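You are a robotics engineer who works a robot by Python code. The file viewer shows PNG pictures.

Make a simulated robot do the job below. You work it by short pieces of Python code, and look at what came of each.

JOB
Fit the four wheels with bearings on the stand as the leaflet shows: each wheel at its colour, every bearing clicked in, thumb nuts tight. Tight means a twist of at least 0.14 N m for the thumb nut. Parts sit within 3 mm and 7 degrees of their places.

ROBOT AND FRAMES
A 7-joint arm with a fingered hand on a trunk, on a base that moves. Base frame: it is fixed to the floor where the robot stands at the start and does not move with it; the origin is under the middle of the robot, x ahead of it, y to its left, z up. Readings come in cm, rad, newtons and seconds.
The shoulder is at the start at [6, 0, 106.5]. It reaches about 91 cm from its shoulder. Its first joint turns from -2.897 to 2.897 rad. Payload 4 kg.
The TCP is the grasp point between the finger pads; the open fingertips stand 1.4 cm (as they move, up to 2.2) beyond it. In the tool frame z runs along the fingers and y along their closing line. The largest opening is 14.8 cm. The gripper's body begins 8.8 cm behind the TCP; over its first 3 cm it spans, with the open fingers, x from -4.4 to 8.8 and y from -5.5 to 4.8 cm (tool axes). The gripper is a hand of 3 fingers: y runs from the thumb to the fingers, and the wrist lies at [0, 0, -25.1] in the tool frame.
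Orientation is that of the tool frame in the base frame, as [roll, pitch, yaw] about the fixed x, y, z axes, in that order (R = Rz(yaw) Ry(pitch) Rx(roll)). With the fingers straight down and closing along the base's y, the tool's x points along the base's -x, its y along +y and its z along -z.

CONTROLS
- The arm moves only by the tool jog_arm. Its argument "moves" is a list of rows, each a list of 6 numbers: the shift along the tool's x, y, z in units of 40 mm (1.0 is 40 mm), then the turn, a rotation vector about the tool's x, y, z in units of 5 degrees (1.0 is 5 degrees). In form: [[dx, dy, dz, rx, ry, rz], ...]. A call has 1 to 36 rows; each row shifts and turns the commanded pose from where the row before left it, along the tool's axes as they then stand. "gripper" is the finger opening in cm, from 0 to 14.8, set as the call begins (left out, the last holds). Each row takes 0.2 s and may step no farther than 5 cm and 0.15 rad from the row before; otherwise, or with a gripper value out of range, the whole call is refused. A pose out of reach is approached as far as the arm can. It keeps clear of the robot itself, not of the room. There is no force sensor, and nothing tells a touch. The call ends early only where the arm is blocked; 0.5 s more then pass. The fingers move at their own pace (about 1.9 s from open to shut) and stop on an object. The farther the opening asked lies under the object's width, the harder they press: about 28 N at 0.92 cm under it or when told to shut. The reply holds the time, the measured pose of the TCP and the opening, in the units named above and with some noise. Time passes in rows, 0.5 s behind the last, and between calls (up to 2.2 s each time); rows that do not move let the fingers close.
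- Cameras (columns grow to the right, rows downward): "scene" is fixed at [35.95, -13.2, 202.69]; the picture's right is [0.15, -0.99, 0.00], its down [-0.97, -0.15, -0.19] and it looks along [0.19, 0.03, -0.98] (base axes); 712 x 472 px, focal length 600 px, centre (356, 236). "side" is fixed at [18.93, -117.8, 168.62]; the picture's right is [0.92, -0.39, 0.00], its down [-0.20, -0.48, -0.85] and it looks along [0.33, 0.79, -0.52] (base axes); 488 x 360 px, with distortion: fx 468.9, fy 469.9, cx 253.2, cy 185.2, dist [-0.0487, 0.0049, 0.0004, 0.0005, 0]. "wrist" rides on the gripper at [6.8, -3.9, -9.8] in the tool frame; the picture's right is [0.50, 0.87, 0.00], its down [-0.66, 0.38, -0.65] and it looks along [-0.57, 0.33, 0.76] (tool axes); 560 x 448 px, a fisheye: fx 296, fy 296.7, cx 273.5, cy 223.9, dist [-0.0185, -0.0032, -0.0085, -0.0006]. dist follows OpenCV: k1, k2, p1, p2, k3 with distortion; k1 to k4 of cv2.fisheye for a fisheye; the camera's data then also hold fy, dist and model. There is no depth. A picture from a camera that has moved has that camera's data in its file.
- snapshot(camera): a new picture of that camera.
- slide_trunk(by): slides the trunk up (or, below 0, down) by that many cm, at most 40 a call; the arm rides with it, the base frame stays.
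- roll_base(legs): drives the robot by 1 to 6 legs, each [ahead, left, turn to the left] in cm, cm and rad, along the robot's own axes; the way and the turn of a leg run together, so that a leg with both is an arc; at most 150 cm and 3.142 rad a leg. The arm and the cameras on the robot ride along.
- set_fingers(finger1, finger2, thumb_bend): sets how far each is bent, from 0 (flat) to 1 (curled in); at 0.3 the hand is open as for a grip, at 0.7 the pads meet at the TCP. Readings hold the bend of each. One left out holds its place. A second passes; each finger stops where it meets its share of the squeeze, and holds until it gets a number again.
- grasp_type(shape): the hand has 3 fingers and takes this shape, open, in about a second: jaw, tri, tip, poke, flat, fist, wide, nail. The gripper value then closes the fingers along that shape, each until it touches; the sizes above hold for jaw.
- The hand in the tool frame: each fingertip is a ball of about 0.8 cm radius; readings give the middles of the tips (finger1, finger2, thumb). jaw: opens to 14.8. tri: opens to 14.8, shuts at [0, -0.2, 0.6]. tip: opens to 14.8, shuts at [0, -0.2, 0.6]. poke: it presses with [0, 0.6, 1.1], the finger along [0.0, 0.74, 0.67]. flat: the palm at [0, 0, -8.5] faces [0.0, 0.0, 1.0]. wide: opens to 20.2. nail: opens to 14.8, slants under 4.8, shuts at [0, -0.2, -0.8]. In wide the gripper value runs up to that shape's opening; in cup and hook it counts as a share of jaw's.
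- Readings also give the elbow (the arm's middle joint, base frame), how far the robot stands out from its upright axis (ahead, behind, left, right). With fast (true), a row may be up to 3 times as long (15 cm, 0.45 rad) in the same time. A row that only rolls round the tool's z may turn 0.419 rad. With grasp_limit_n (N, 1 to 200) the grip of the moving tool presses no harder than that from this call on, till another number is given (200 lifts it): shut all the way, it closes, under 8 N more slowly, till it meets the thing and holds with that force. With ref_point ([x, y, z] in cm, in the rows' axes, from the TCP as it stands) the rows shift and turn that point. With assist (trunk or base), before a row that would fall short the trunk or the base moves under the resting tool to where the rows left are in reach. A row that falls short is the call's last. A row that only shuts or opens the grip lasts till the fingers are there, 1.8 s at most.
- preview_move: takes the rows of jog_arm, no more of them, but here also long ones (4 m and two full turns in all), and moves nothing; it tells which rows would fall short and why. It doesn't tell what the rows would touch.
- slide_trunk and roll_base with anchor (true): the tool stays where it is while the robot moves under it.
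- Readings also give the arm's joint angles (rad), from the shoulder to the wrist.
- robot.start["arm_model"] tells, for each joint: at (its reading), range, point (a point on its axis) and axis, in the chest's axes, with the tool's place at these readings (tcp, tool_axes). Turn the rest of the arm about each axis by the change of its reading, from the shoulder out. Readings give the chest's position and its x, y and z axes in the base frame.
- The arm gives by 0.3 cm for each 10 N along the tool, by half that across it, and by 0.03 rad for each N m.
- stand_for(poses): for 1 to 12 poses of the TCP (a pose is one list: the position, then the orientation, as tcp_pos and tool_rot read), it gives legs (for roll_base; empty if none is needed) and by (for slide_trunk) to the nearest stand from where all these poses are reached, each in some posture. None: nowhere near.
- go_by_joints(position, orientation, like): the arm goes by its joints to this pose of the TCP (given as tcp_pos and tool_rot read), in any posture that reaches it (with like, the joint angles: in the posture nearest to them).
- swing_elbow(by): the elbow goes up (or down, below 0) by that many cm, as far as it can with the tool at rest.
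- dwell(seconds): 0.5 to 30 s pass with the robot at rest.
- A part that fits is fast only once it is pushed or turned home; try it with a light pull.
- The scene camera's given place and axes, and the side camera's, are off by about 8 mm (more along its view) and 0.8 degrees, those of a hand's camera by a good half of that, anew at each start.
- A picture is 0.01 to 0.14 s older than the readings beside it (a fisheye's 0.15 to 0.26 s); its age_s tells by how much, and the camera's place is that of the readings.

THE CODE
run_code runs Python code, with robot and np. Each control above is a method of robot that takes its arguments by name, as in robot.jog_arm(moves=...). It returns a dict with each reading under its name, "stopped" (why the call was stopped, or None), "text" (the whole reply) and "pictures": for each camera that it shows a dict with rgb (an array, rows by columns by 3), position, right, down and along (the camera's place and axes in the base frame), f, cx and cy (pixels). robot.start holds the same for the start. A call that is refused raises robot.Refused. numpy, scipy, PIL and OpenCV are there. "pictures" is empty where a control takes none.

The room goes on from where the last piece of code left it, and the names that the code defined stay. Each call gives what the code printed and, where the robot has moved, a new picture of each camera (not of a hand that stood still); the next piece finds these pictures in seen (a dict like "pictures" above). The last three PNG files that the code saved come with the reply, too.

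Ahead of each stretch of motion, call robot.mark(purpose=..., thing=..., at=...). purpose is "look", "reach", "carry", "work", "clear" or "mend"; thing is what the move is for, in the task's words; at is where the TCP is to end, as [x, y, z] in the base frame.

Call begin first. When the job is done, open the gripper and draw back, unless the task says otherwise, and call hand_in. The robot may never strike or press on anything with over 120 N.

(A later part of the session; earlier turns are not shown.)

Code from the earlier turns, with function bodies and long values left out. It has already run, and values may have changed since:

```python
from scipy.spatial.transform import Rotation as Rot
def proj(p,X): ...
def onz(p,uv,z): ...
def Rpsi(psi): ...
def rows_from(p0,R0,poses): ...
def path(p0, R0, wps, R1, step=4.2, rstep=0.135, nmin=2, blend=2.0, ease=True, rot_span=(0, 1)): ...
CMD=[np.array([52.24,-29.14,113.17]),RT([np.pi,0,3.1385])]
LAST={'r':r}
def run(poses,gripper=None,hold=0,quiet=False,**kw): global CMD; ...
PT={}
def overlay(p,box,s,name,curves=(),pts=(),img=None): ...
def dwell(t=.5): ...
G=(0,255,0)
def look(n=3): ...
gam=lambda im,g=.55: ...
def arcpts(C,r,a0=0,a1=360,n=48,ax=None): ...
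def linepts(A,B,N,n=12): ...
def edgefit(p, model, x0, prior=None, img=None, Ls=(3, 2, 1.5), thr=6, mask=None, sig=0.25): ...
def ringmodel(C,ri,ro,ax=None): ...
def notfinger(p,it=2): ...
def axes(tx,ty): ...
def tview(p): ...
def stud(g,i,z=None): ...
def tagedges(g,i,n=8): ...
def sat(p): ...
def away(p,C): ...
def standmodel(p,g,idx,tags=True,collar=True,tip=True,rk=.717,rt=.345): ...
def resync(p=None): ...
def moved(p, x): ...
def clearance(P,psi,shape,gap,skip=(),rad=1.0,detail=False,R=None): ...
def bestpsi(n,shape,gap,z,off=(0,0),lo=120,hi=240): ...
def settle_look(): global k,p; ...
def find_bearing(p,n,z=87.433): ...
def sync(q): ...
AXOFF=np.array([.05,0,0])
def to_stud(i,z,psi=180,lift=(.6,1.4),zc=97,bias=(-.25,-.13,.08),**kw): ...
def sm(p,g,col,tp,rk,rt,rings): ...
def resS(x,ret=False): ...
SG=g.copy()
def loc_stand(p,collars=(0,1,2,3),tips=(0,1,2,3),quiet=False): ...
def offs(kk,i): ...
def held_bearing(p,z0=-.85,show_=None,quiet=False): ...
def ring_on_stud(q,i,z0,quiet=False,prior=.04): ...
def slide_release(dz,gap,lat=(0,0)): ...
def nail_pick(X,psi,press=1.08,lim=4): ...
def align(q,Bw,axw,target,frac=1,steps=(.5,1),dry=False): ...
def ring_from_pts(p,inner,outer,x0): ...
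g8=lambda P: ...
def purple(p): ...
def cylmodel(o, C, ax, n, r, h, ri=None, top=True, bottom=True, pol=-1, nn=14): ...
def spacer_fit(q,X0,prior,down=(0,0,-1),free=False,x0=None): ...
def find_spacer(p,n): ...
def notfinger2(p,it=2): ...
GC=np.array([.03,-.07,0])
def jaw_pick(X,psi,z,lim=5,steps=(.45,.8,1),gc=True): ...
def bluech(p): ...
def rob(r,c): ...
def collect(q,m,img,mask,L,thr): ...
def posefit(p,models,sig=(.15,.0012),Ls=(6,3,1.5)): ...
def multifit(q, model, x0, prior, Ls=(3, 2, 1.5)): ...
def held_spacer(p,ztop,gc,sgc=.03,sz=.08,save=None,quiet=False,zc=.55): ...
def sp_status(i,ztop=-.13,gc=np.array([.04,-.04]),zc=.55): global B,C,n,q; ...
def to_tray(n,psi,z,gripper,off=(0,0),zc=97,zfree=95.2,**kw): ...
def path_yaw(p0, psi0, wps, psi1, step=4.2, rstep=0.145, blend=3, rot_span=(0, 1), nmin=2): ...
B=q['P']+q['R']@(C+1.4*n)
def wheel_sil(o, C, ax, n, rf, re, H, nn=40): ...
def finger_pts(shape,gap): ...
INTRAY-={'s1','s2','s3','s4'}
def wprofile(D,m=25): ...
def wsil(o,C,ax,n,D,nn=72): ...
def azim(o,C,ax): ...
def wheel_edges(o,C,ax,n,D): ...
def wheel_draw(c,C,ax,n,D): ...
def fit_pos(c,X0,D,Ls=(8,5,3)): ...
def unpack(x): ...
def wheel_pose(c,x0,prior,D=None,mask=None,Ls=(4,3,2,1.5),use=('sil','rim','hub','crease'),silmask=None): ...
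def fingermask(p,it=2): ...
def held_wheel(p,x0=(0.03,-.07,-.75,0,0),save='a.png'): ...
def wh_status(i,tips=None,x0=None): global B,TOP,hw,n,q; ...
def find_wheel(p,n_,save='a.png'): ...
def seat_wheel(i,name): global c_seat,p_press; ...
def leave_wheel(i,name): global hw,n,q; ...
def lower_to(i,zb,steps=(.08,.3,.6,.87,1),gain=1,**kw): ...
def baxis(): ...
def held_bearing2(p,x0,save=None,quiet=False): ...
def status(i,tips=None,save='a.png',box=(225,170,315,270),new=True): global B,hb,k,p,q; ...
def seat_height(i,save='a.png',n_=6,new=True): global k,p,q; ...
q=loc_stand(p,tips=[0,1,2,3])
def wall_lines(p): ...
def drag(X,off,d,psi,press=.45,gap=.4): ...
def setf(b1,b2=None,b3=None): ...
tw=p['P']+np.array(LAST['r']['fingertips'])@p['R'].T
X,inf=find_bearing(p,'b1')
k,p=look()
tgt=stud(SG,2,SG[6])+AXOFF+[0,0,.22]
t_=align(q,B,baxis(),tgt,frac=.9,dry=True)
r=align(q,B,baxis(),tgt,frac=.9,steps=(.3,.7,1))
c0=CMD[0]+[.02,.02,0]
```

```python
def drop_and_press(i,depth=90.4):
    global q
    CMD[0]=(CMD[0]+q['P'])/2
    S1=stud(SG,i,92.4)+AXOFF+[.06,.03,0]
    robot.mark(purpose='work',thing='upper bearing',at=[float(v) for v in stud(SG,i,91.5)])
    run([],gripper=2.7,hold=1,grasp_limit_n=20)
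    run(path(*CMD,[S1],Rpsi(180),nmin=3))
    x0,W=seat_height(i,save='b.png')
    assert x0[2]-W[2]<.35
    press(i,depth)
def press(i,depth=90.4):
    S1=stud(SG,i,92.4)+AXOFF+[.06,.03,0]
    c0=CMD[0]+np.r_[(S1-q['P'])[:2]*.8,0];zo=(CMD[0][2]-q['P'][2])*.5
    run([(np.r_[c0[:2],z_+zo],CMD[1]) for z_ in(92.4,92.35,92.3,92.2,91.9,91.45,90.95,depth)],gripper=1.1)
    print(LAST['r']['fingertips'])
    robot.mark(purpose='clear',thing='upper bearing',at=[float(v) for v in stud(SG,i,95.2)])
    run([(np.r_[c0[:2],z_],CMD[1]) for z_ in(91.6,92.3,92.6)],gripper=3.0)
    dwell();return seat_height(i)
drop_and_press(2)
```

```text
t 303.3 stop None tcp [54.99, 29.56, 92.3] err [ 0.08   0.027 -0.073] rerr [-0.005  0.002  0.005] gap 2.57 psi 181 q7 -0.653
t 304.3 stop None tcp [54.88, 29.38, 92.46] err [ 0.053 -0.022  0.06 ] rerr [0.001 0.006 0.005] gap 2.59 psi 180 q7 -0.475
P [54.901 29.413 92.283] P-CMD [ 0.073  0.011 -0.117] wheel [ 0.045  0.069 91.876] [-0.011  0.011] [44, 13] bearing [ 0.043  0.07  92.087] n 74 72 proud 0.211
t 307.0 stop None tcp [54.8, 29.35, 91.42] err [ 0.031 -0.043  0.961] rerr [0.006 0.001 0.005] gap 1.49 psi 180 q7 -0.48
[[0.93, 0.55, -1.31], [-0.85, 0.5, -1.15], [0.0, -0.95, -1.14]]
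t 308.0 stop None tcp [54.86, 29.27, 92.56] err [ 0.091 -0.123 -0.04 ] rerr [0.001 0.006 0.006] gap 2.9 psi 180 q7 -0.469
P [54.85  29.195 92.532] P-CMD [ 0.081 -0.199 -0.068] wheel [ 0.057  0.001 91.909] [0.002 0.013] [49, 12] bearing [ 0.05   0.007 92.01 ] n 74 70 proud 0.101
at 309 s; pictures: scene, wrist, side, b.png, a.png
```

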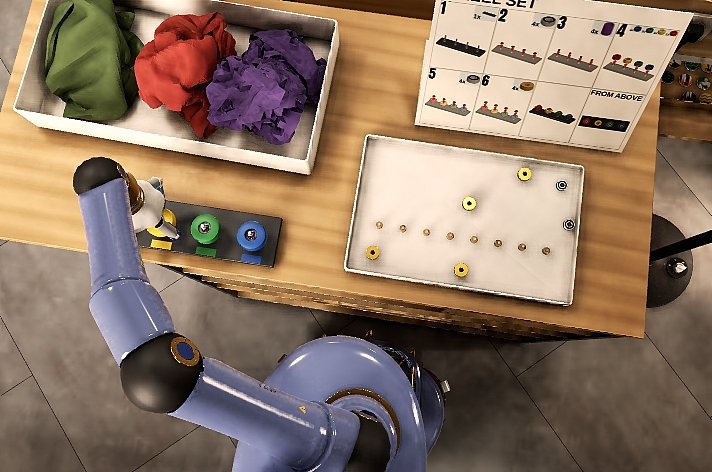

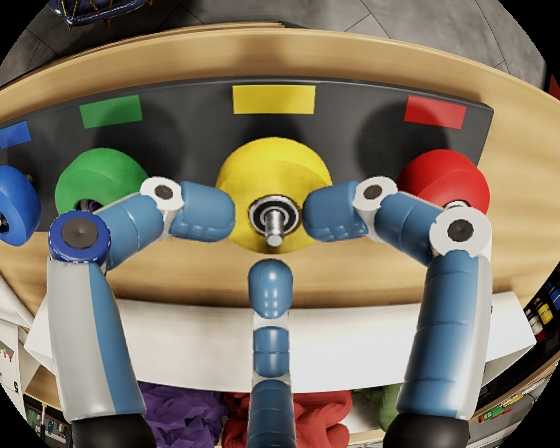

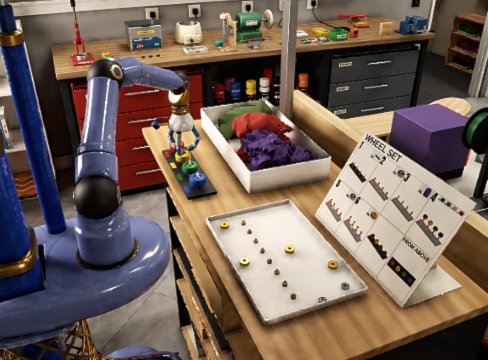

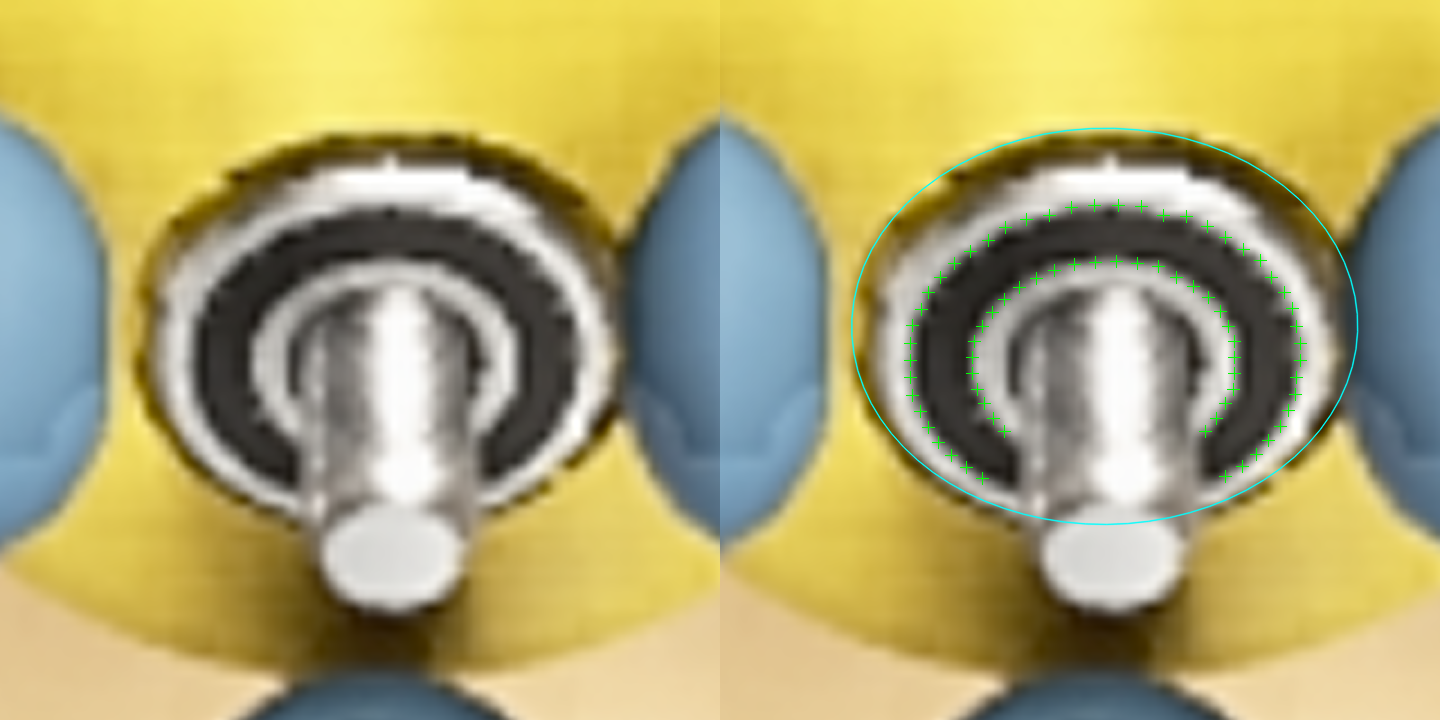

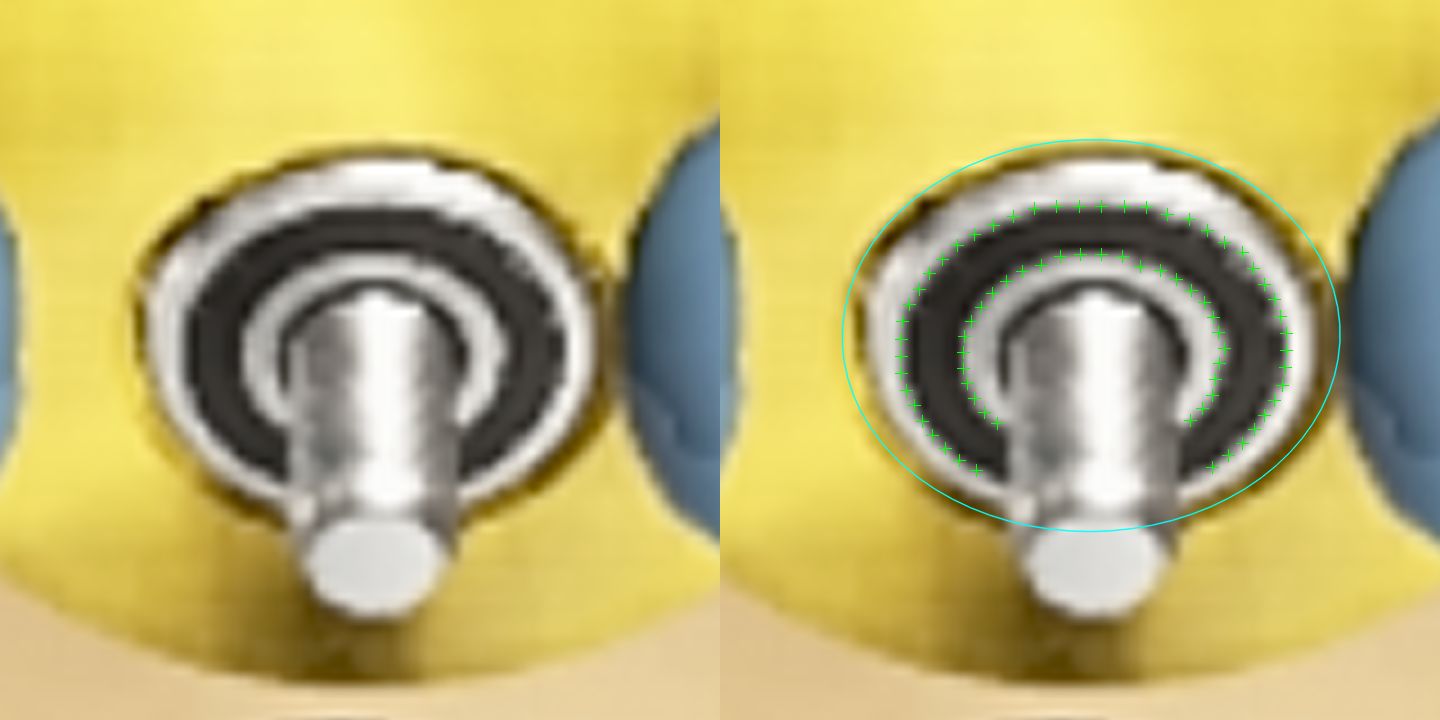

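```python
CMD[0]=q['P'].copy();CMD[1]=Rot.from_rotvec([-.001,.005,.004]).as_matrix()@CMD[1]
robot.mark(purpose='reach',thing='upper bearing',at=[66.82,-48.0,88.0])
r=to_tray('b8',150,90.3,None,off=(0,1.0))
k,p=look();setf(.612);dwell(1.0)
k,p=look();X,inf=find_bearing(p,'b8');print(LAST['r']['fingertips'])
def wall_fit(p,X,side,span=3.5):
    # inner top edge and outer top edge of the side wall near X
    y0=-50.4 if side<0 else -7.05;out=[]
    N=np.array([0,side,0.])
    x,inf=edgefit(p,lambda x:[(linepts(np.array([X[0]-span,x[0],X[2]+.69]),np.array([X[0]+span,x[0],X[2]+.69]),N,40),0)],[y0+side*.4],img=p['rgbf'],mask=fingermask(p,3),Ls=(6,4,2),thr=8)
    print('outer wall edge y',x,inf['n'],inf['rms']);return x[0],inf
yw,wi=wall_fit(p,X,-1,6)
u=proj(p,X)[0].astype(int);overlay(p,(u[0]-130,u[1]-100,u[0]+110,u[1]+110),4,'a.png',img=gam(p['rgbf'],1.),pts=[(e,G) for e in np.vstack([inf['E'],wi['E']])],curves=wall_lines(p));
```

```text
t 313.9 stop None tcp [66.46, -47.93, 90.52] err [-0.362  0.069  0.22 ] rerr [-0.005 -0.004  0.001] gap 2.95 psi 150 q7 -1.585
315.1 fingers 1.42 [0.67, 0.67, 0.62] [[1.51, 0.95, -0.03], [-1.61, 0.88, -0.11], [0.02, -1.5, -0.42]] [66.47, -47.93, 90.5]
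bearing b8 [ 66.816 -49.012  87.334] vs map [-0.006 -0.013 -0.1  ] rms 0.14 83 rel [ 0.322 -1.067 -3.179]
[[2.23, 1.29, 0.63], [-2.08, 1.3, 0.58], [-0.01, -2.35, 0.59]]
outer wall edge y [-50.753] 15 0.37297358172949063
at 316 s; pictures: scene, wrist, side, a.png
```

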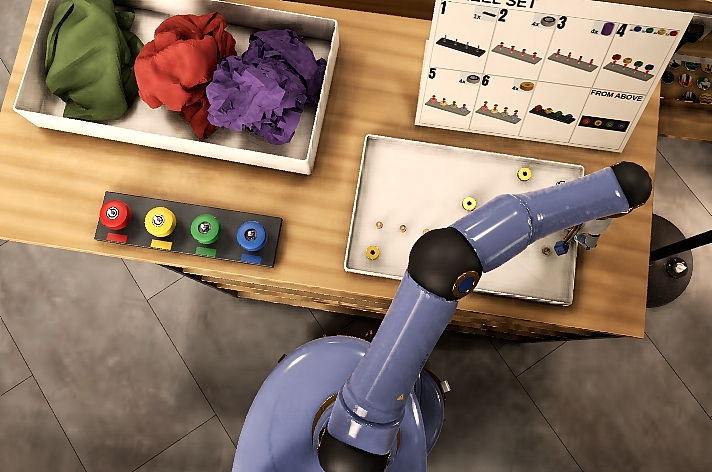

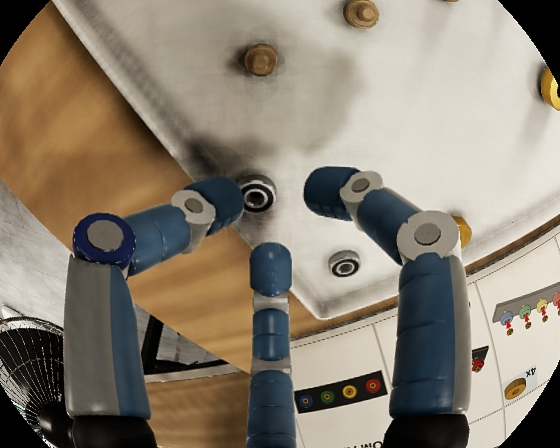

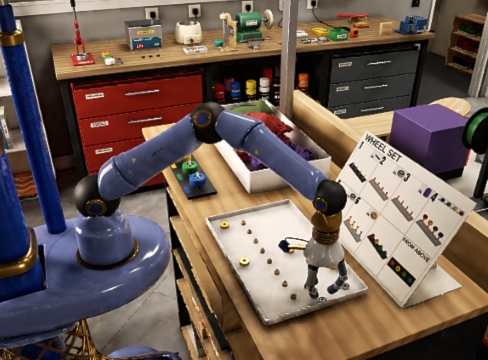

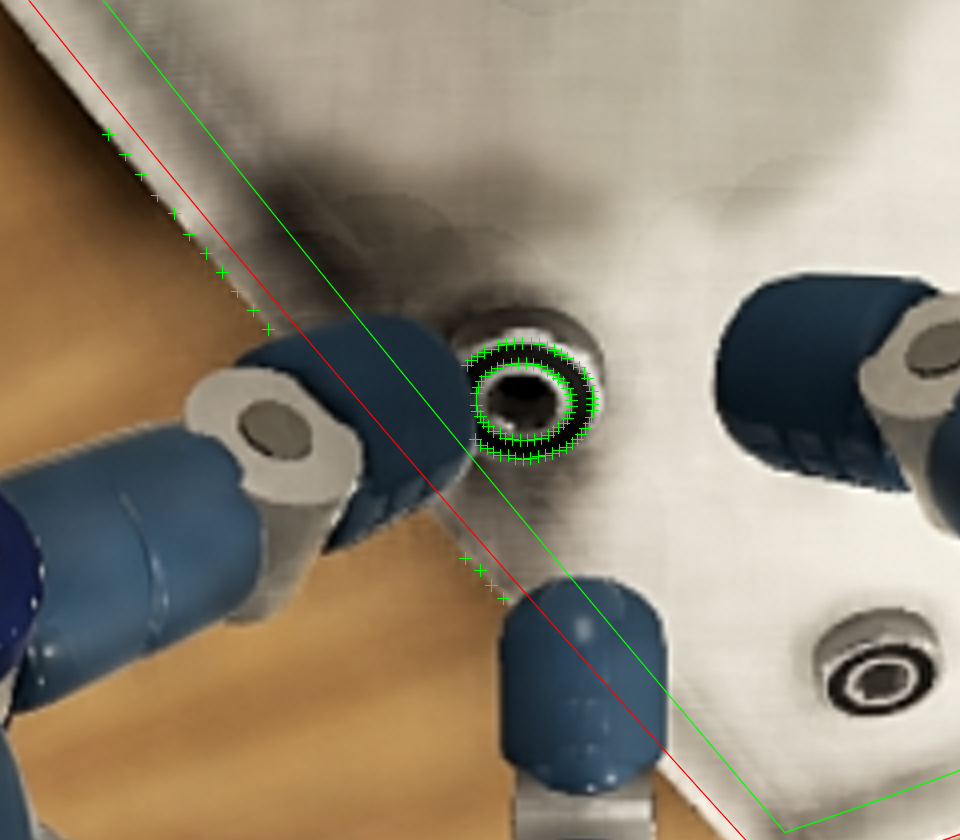

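```python
PT['b8']=X.copy()
setf(.612,.621,.621)
CMD[0]=p['P'].copy()
t=np.r_[X[:2]+[0,.76],X[2]+.66]-Rpsi(150)@GC*.5
run([(np.r_[t[:2],CMD[0][2]+(t[2]-CMD[0][2])*u],CMD[1]) for u in(.2,.55,.82,.95,1)])
def rake_status(n_):
    global X,tw
    settle_look();X,inf=find_bearing(p,n_);print(LAST['r']['fingertips'],LAST['r']['bend'])
    tw=p['P']+np.array(LAST['r']['fingertips'])@p['R'].T;print(tw-X)
    u=proj(p,X)[0].astype(int);overlay(p,(u[0]-80,u[1]-70,u[0]+90,u[1]+80),6,'a.png',img=gam(p['rgbf'],.7),pts=[(e,G) for e in inf['E']],curves=wall_lines(p))
rake_status('b8')
```

```text
317.0 fingers 2.66 [0.61, 0.62, 0.62] [[2.23, 1.29, 0.63], [-1.92, 1.12, 0.6], [0.12, -2.27, 0.61]] [66.48, -47.93, 90.5]
t 318.5 stop None tcp [67.0, -48.29, 88.02] err [ 0.147 -0.043  0.026] rerr [-0.005 -0.006  0.001] gap 2.59 psi 150 q7 -1.587
bearing b8 [ 66.78  -48.887  87.365] vs map [-0.035  0.125  0.032] rms 0.21 83 rel [-0.229 -0.867 -0.641]
[[2.13, 1.14, 0.59], [-2.04, 1.06, 0.53], [0.12, -2.27, 0.61]] [0.61, 0.62, 0.62]
[[ 0.147  3.279  0.039]
 [ 2.174 -0.366  0.131]
 [-1.789 -0.173  0.022]]
at 319 s; pictures: scene, wrist, side, a.png
```

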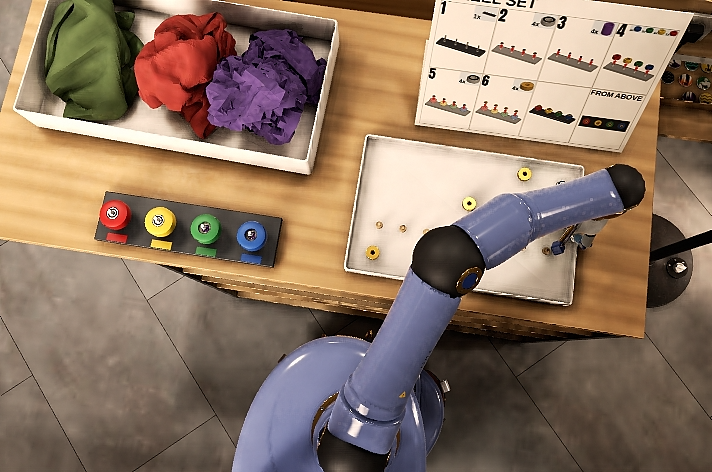

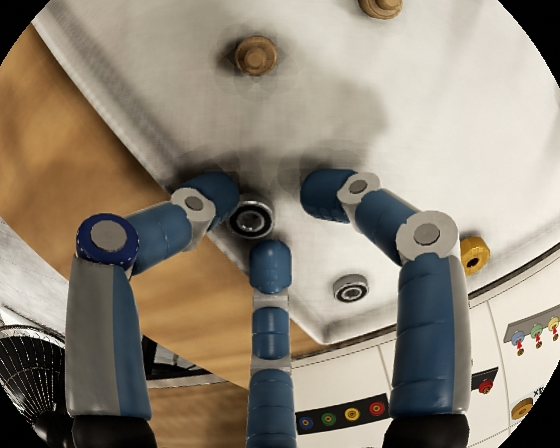

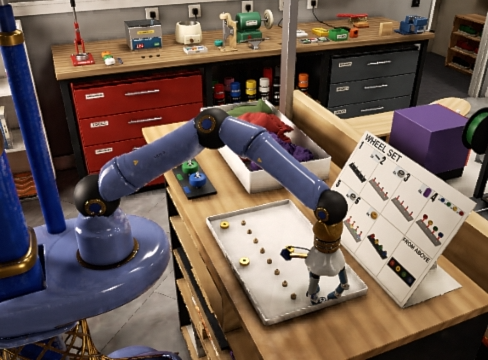

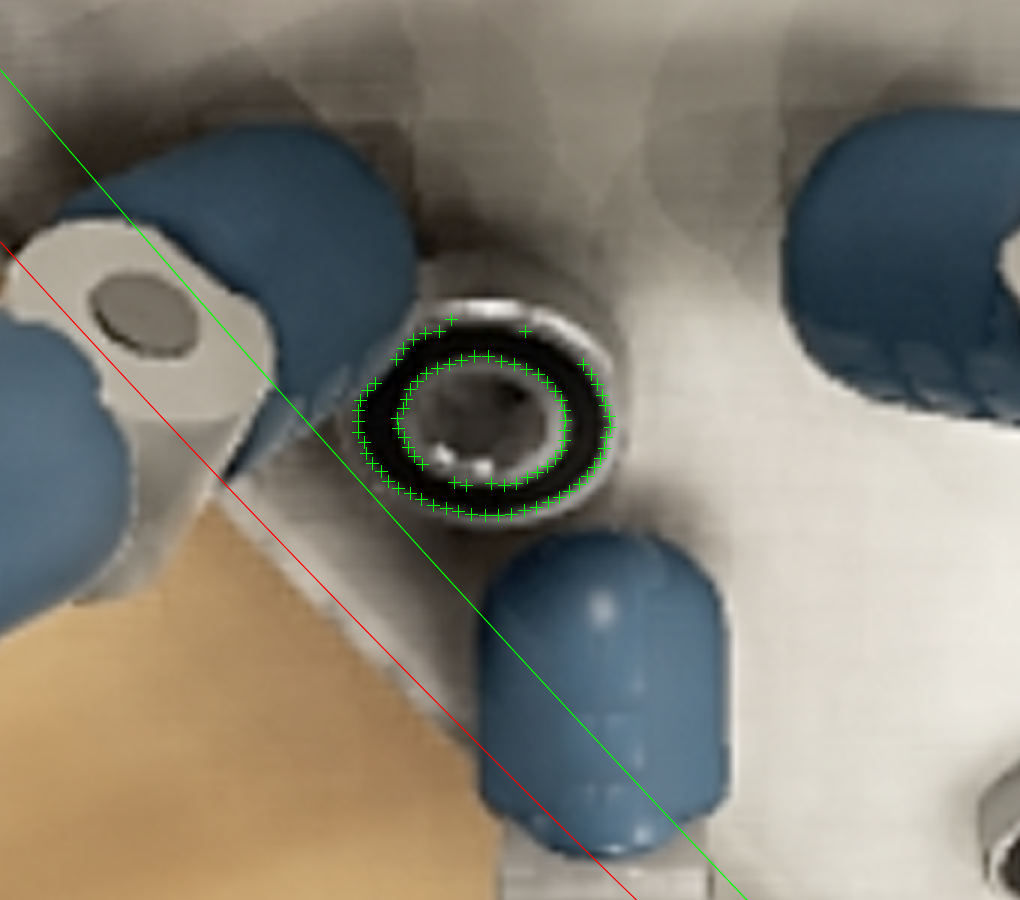

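```python
robot.mark(purpose='work',thing='upper bearing',at=[66.7,-45.9,88.0])
run([(CMD[0]+[-.17,-.14,0],CMD[1])])
setf(.612,.641,.641)
c0=CMD[0].copy();d=np.array([0,2.35,0])
run([(c0+d*u,CMD[1]) for u in(.12,.38,.68,.9,1)])
PT['b8'][:2]=X[:2]+d[:2]+[0,.3]
rake_status('b8')
```

```text
t 319.7 stop None tcp [66.83, -48.11, 87.95] err [ 0.147  0.277 -0.044] rerr [-0.004 -0.007  0.005] gap 2.65 psi 150 q7 -1.595
321.0 fingers 2.2 [0.61, 0.65, 0.64] [[2.15, 1.24, 0.57], [-1.62, 0.9, 0.34], [0.02, -1.77, 0.54]] [66.79, -48.34, 88.11]
t 322.5 stop None tcp [66.84, -46.07, 88.13] err [ 0.157 -0.033  0.136] rerr [-0.004 -0.004 -0.   ] gap 2.09 psi 150 q7 -1.573
bearing b8 [ 66.104 -45.115  88.457] vs map [-0.676  1.122  1.124] rms 0.43 12 rel [-0.771  0.932  0.4  ]
[[2.1, 1.34, 0.53], [-1.74, 1.04, 0.61], [-0.06, -1.89, 0.6]] [0.61, 0.64, 0.63]
[[ 0.886  1.554 -0.941]
 [ 2.544 -1.923 -0.998]
 [-0.833 -1.931 -1.003]]
at 323 s; pictures: scene, wrist, side, a.png
```

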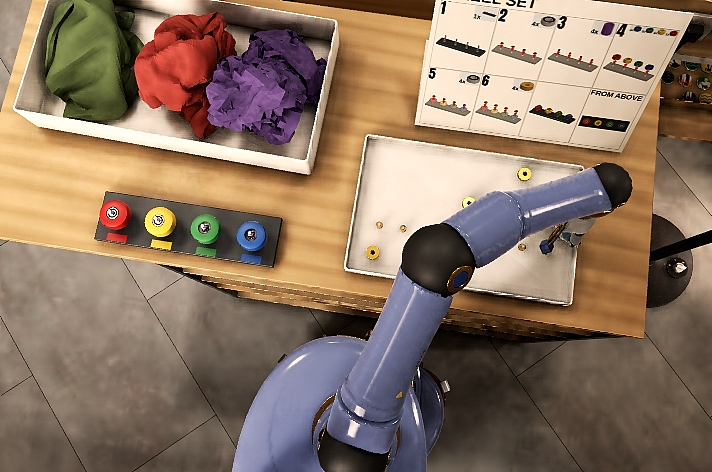

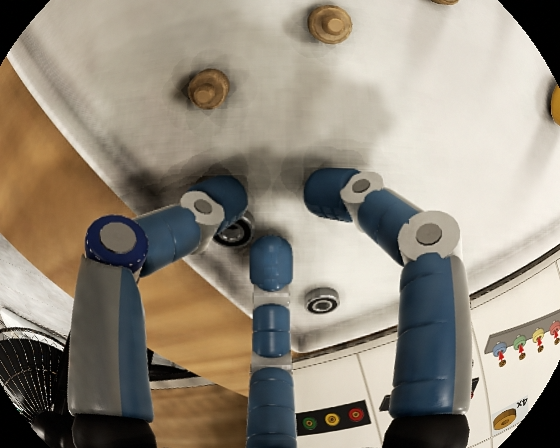

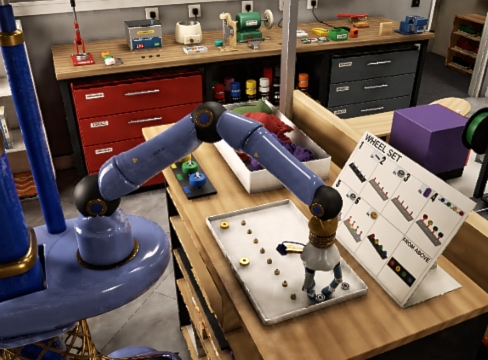

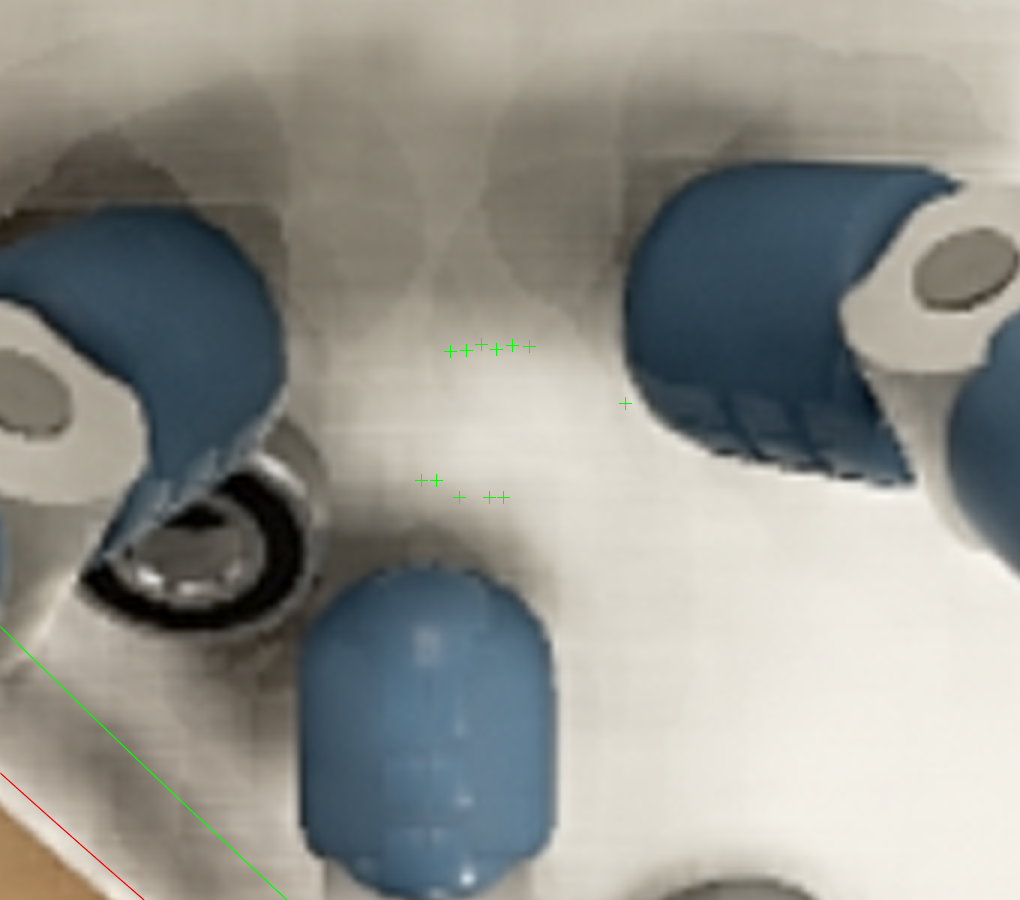

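```python
PT['b8'][:2]=np.ravel(onz(p,np.array([234.5,231.]),87.36))[:2]
X,inf=edgefit(p,lambda x:ringmodel(x,.617,.918),np.r_[PT['b8'][:2],87.36],prior=lambda x:[(x[2]-87.36)/.03],mask=fingermask(p,2),Ls=(4,3,2,1.5));print(X,inf['n'],inf['rms'],p['P'])
tw=p['P']+np.array(LAST['r']['fingertips'])@p['R'].T;print(tw-X)
yw,wi=wall_fit(p,X,-1,7)
u=proj(p,X)[0].astype(int);overlay(p,(u[0]-80,u[1]-70,u[0]+90,u[1]+80),6,'a.png',img=gam(p['rgbf'],.7),pts=[(e,G) for e in np.vstack([inf['E'],wi['E']])],curves=wall_lines(p));
```

```text
[ 66.719 -48.05   87.4  ] 54 0.17519278798506774 [ 66.875 -46.047  88.057]
[[ 0.27   4.49   0.116]
 [ 1.929  1.013  0.06 ]
 [-1.449  1.005  0.055]]
outer wall edge y [-50.694] 28 0.0984460408379669
at 323 s; pictures: a.png
```

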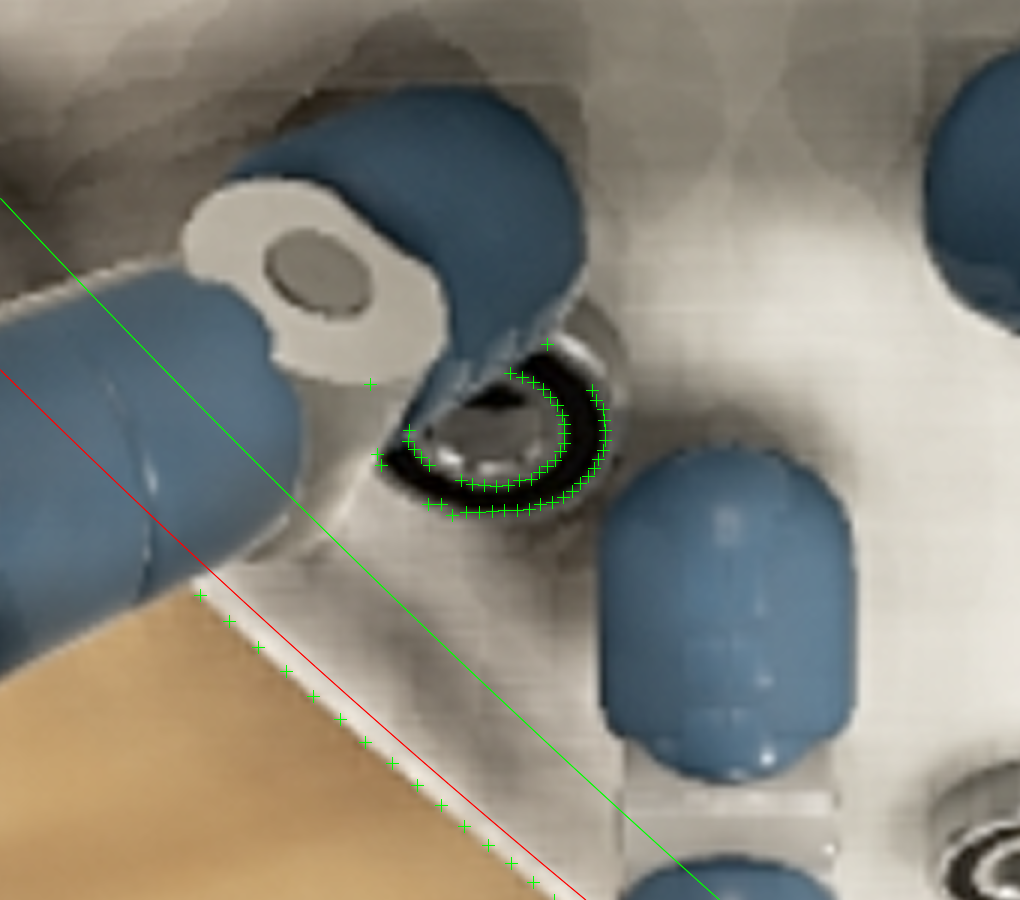

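```python
PT['b8']=X.copy()
CMD[0]=(CMD[0]+p['P'])/2;c0=CMD[0].copy()
t=np.r_[X[:2]+[-.1,-.12],88.0]
robot.mark(purpose='mend',thing='upper bearing',at=[float(v) for v in t])
run([(c0+[0,0,.5],CMD[1]),(c0+[0,-.3,1.0],CMD[1]),(np.r_[(c0[:2]+t[:2])/2-[0,.2],89.15],CMD[1]),(np.r_[t[:2],89.0],CMD[1]),(np.r_[t[:2],88.45],CMD[1]),(t,CMD[1])])
rake_status('b8')
assert (tw-X)[1:,1].mean()<-.75 and abs(X[2]-87.4)<.15
setf(.612,.652,.652)
c0=CMD[0].copy();d=np.array([0,1.6,0])
robot.mark(purpose='work',thing='upper bearing',at=[float(v) for v in c0+d])
run([(c0+d*u,CMD[1]) for u in(.2,.55,.85,1)])
PT['b8'][:2]=CMD[0][:2]+[0,.3]
rake_status('b8')
```

```text
t 324.6 stop None tcp [66.78, -48.07, 87.99] err [ 0.161  0.1   -0.01 ] rerr [-0.004 -0.004 -0.   ] gap 2.28 psi 150 q7 -1.592
bearing b8 [ 66.746 -48.035  87.376] vs map [ 0.027  0.015 -0.024] rms 0.18 93 rel [-0.032  0.025 -0.63 ]
[[2.09, 1.22, 0.56], [-1.65, 0.99, 0.55], [-0.06, -1.89, 0.6]] [0.61, 0.64, 0.63]
[[ 0.046  2.392  0.057]
 [ 1.718 -0.961  0.093]
 [-1.571 -1.025  0.028]]
325.9 fingers 2.14 [0.61, 0.65, 0.64] [[2.09, 1.22, 0.56], [-1.51, 0.9, 0.6], [-0.01, -1.62, 0.52]] [66.79, -48.1, 88.0]
t 327.2 stop None tcp [66.67, -46.77, 88.06] err [ 0.051 -0.2    0.06 ] rerr [-0.008 -0.006 -0.   ] gap 2.09 psi 150 q7 -1.581
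bearing b8 [ 66.642 -46.477  87.36 ] vs map [ 0.023 -0.207 -0.04 ] rms 0.19 91 rel [-0.104  0.079 -0.582]
[[2.1, 1.25, 0.52], [-1.51, 0.9, 0.6], [-0.01, -1.81, 0.53]] [0.61, 0.65, 0.64]
[[ 0.138  2.362  0.05 ]
 [ 1.642 -0.939 -0.005]
 [-1.455 -0.996  0.048]]
at 328 s; pictures: scene, wrist, side, a.png
```

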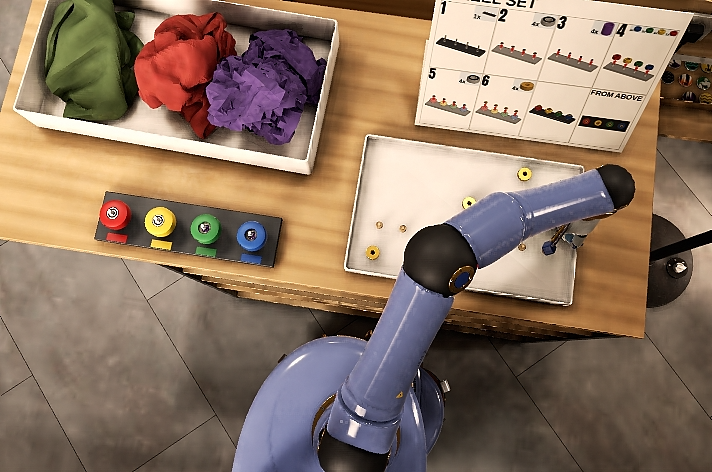

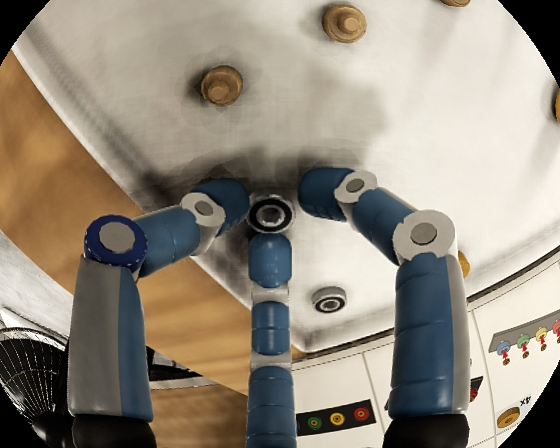

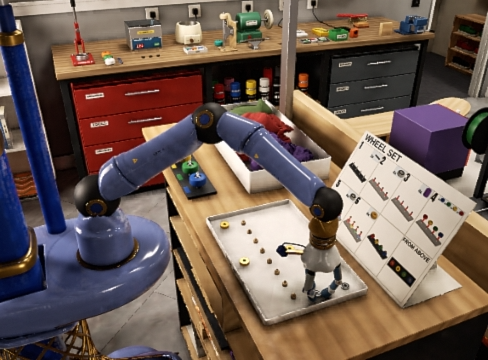

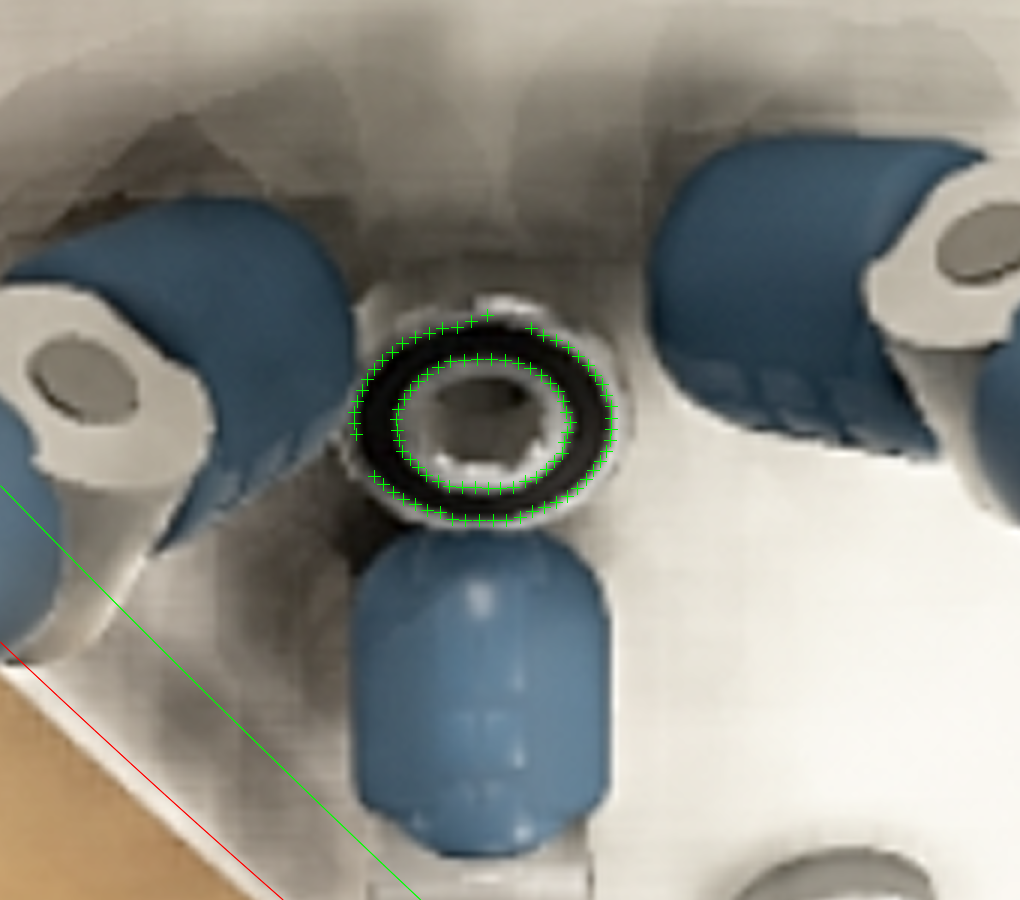

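```python
PT['b8']=X.copy()
PT['b6'][:2]=np.array([74.57,-46.93])
Xq,inf=find_bearing(p,'b6')
c0=CMD[0].copy();t=np.r_[PT['b6'][:2]+[-.05,-.2],89.2]
ps=[(c0+[0,-.08,.5],CMD[1])]+path(c0+[0,-.08,.5],CMD[1],[c0+[0,-.1,1.6],np.r_[t[:2],89.7],t],CMD[1],blend=1.5,step=3)
print(robot.preview_move(moves=rows_from(*CMD,ps+[(np.r_[t[:2],88.0],CMD[1])]))['text'])
robot.mark(purpose='reach',thing='upper bearing',at=[float(t[0]),float(t[1]),88.0])
run(ps)
rake_status('b6')
```

```text
bearing b6 [ 74.587 -46.922  87.29 ] vs map [ 0.017  0.008 -0.143] rms 0.14 96 rel [ 7.841 -0.366 -0.653]
every row is in reach
fingertips at the last pose, as now bent (base frame): [[74.7, -44.6, 87.5], [76.1, -47.9, 87.4], [73.0, -48.0, 87.5]]
t 329.3 stop None tcp [74.75, -47.02, 89.16] err [ 0.23  0.11 -0.04] rerr [-0.004 -0.004 -0.   ] gap 2.1 psi 150 q7 -1.37
bearing b6 [ 74.588 -46.87   87.46 ] vs map [0.018 0.06  0.027] rms 0.18 85 rel [-0.157  0.158 -1.773]
[[2.16, 1.16, 0.67], [-1.51, 0.9, 0.6], [0.0, -1.73, 0.54]] [0.61, 0.65, 0.65]
[[ 0.088  2.29   1.091]
 [ 1.694 -1.019  1.187]
 [-1.339 -1.024  1.228]]
at 330 s; pictures: scene, wrist, side, a.png
```

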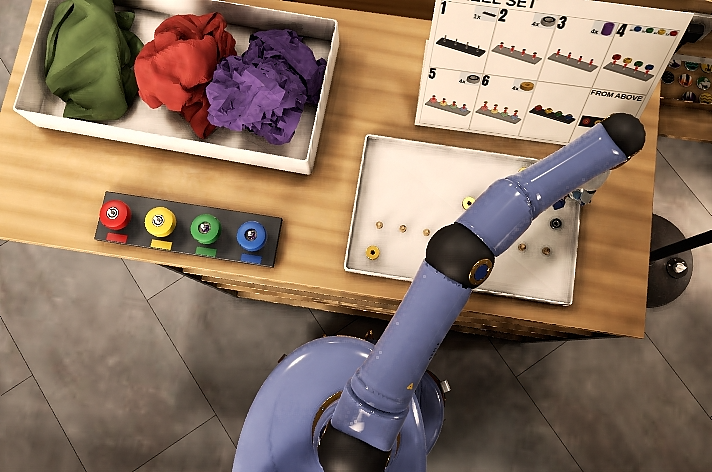

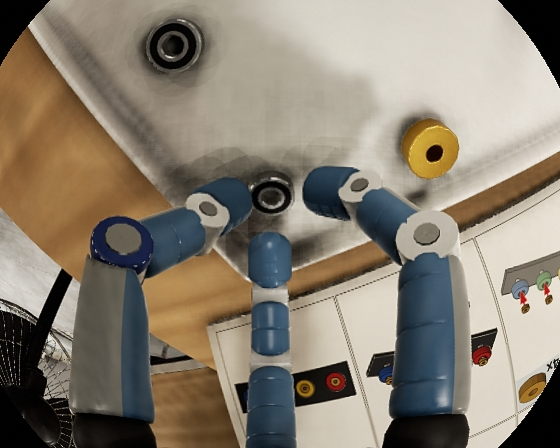

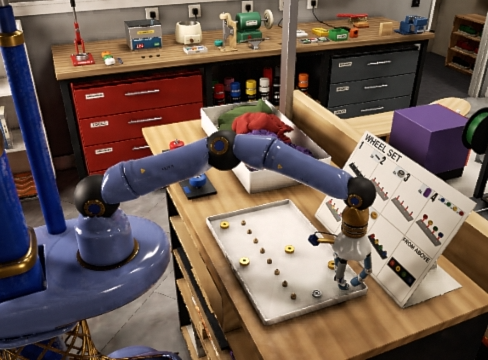

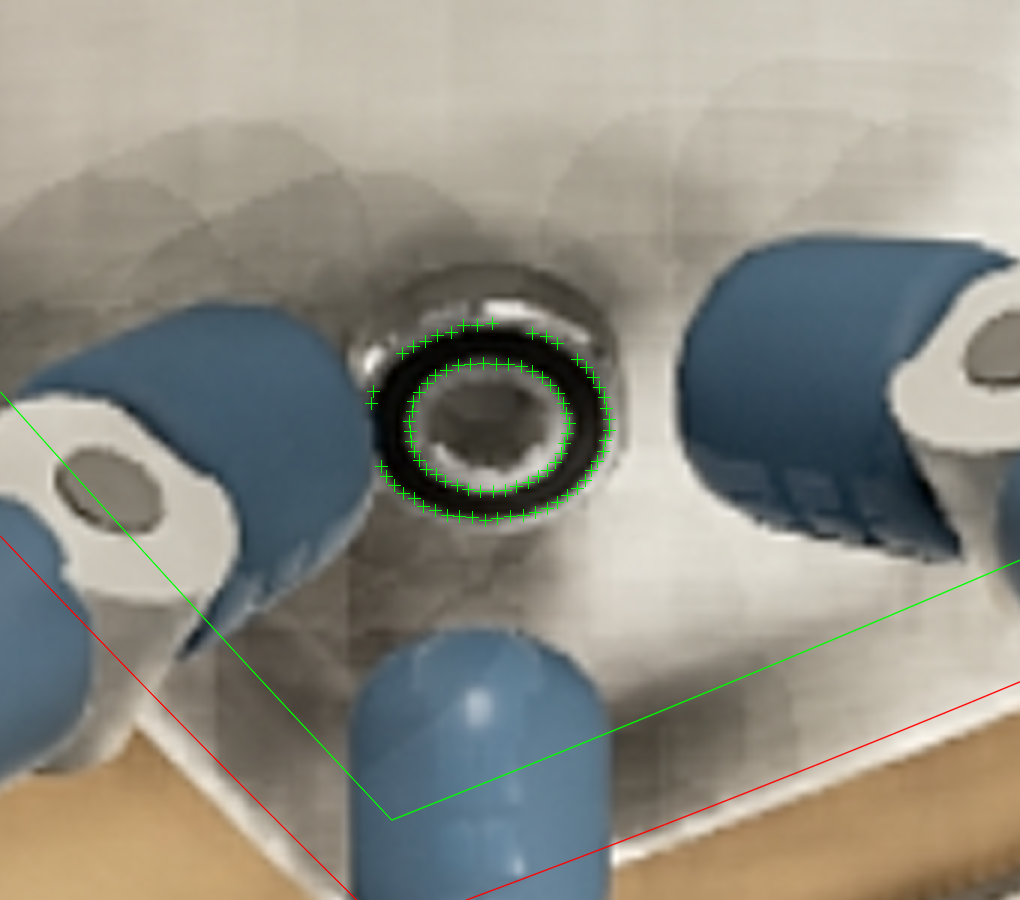

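```python
t=CMD[0]+[-.13,-.1,0];t[2]=88.05;d=np.array([-1.05,1.25,0])
robot.mark(purpose='work',thing='upper bearing',at=[float(v) for v in t+d])
run([(t+[0,0,.8],CMD[1]),(t+[0,0,.25],CMD[1]),(t,CMD[1])]+[(t+d*u,CMD[1]) for u in(.15,.5,.85,1)])
c0=CMD[0].copy()
robot.mark(purpose='reach',thing='upper bearing',at=[73.6,-45.8,86.4])
run([(c0+[0,-.05,.6],CMD[1]),(c0+[0,0,1.2],CMD[1])],quiet=True)
run([],gripper=3.2,hold=3)
PT['b6'][:2]=X[:2]+d[:2]*.85
r=dwell();print(r['shape'],r['finger_gap'],r['fingertips'])
k,p=look();X,inf=find_bearing(p,'b6')
for s_ in(140,145,150): print(s_,clearance([*X[:2],86.35],s_,'nail',3.2,('b6',),rad=.85,detail=True)[:3])
```

```text
t 331.7 stop None tcp [73.43, -46.02, 87.95] err [ 0.09 -0.04 -0.1 ] rerr [-0.007 -0.008 -0.   ] gap 2.14 psi 150 q7 -1.412
t 334.2 stop None tcp [73.44, -45.89, 89.15] err [ 0.1   0.09 -0.1 ] rerr [-0.007 -0.008 -0.   ] gap 3.13 psi 150 q7 -1.401
nail 3.13 [[2.04, 1.23, -0.84], [-1.97, 1.21, -0.76], [0.02, -2.32, -0.83]]
bearing b6 [ 73.378 -45.874  87.394] vs map [-0.318 -0.066 -0.039] rms 0.17 91 rel [-0.149  0.037 -1.757]
140 [(np.float64(0.17), 'n4'), (np.float64(0.63), 'wallR'), (np.float64(0.74), 'wallB')]
145 [(np.float64(0.38), 'n4'), (np.float64(0.49), 'wallB'), (np.float64(0.96), 'wallR')]
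150 [(np.float64(0.27), 'wallB'), (np.float64(0.67), 'n4'), (np.float64(1.31), 'wallR')]
at 335 s; pictures: scene, wrist, side
```

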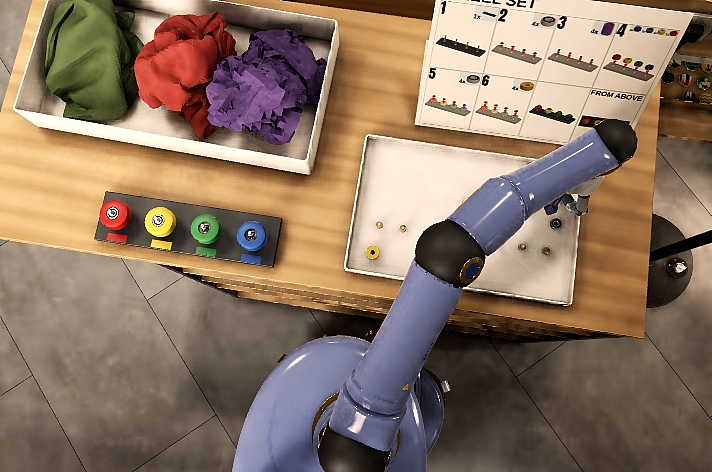

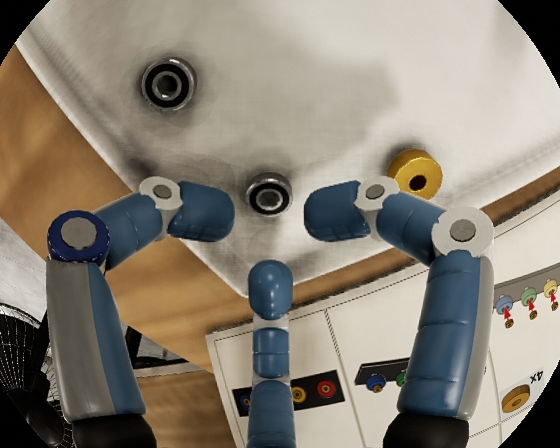

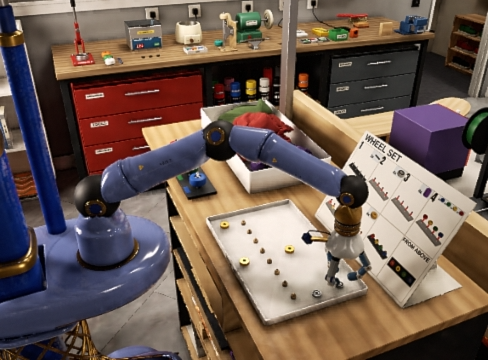

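```python
CMD[0]=(CMD[0]+p['P'])/2
r=nail_pick(X+[-.03,0,0],147,press=1.15)
k,p=look();hb,inf=held_bearing2(p,[.03,-.07,-.95,0,0,0])
assert 1.7<r['finger_gap']<2.3
INTRAY.discard('b6')
robot.mark(purpose='carry',thing='upper bearing',at=[float(v) for v in stud(SG,1,92.2)])
r=to_stud(1,94.3,bias=(0,0,0))
dwell();status(1)
```

```text
t 335.9 stop None tcp [73.38, -45.82, 86.43] err [0.032 0.054 0.186] rerr [-0.005 -0.001 -0.001] gap 3.17 psi 147 q7 -1.377
t 336.6 stop None tcp [73.37, -45.85, 86.43] err [0.022 0.024 0.186] rerr [-0.004 -0.003 -0.001] gap 2.23 psi 147 q7 -1.377
gap 1.98
held [ 0.058 -0.047 -0.886  0.01   0.005 -0.002] sd [0.041 0.023 0.049 0.009 0.012 0.003] rms 0.16 72 65
t 341.9 stop None tcp [54.89, 20.74, 94.22] err [ 0.151  0.283 -0.08 ] rerr [-0.004 -0.005  0.   ] gap 1.79 psi 180 q7 -0.597
pose fix [ 0.063 -0.071 -0.015  0.001 -0.    -0.   ] sd [0.009 0.01  0.012] n 192 rms 0.13
held [ 0.051 -0.056 -0.605  0.182 -0.021 -0.002] sd [0.053 0.029 0.066 0.009 0.014 0.003] rms 0.19 66 58
P [54.939 20.636 94.237] P-CMD [ 0.2    0.179 -0.063] bottom off [0.083 0.052 0.744] top off [0.124 0.157 1.354] axis [-0.067 -0.169 -0.983]
at 342 s; pictures: scene, wrist, side, a.png
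```

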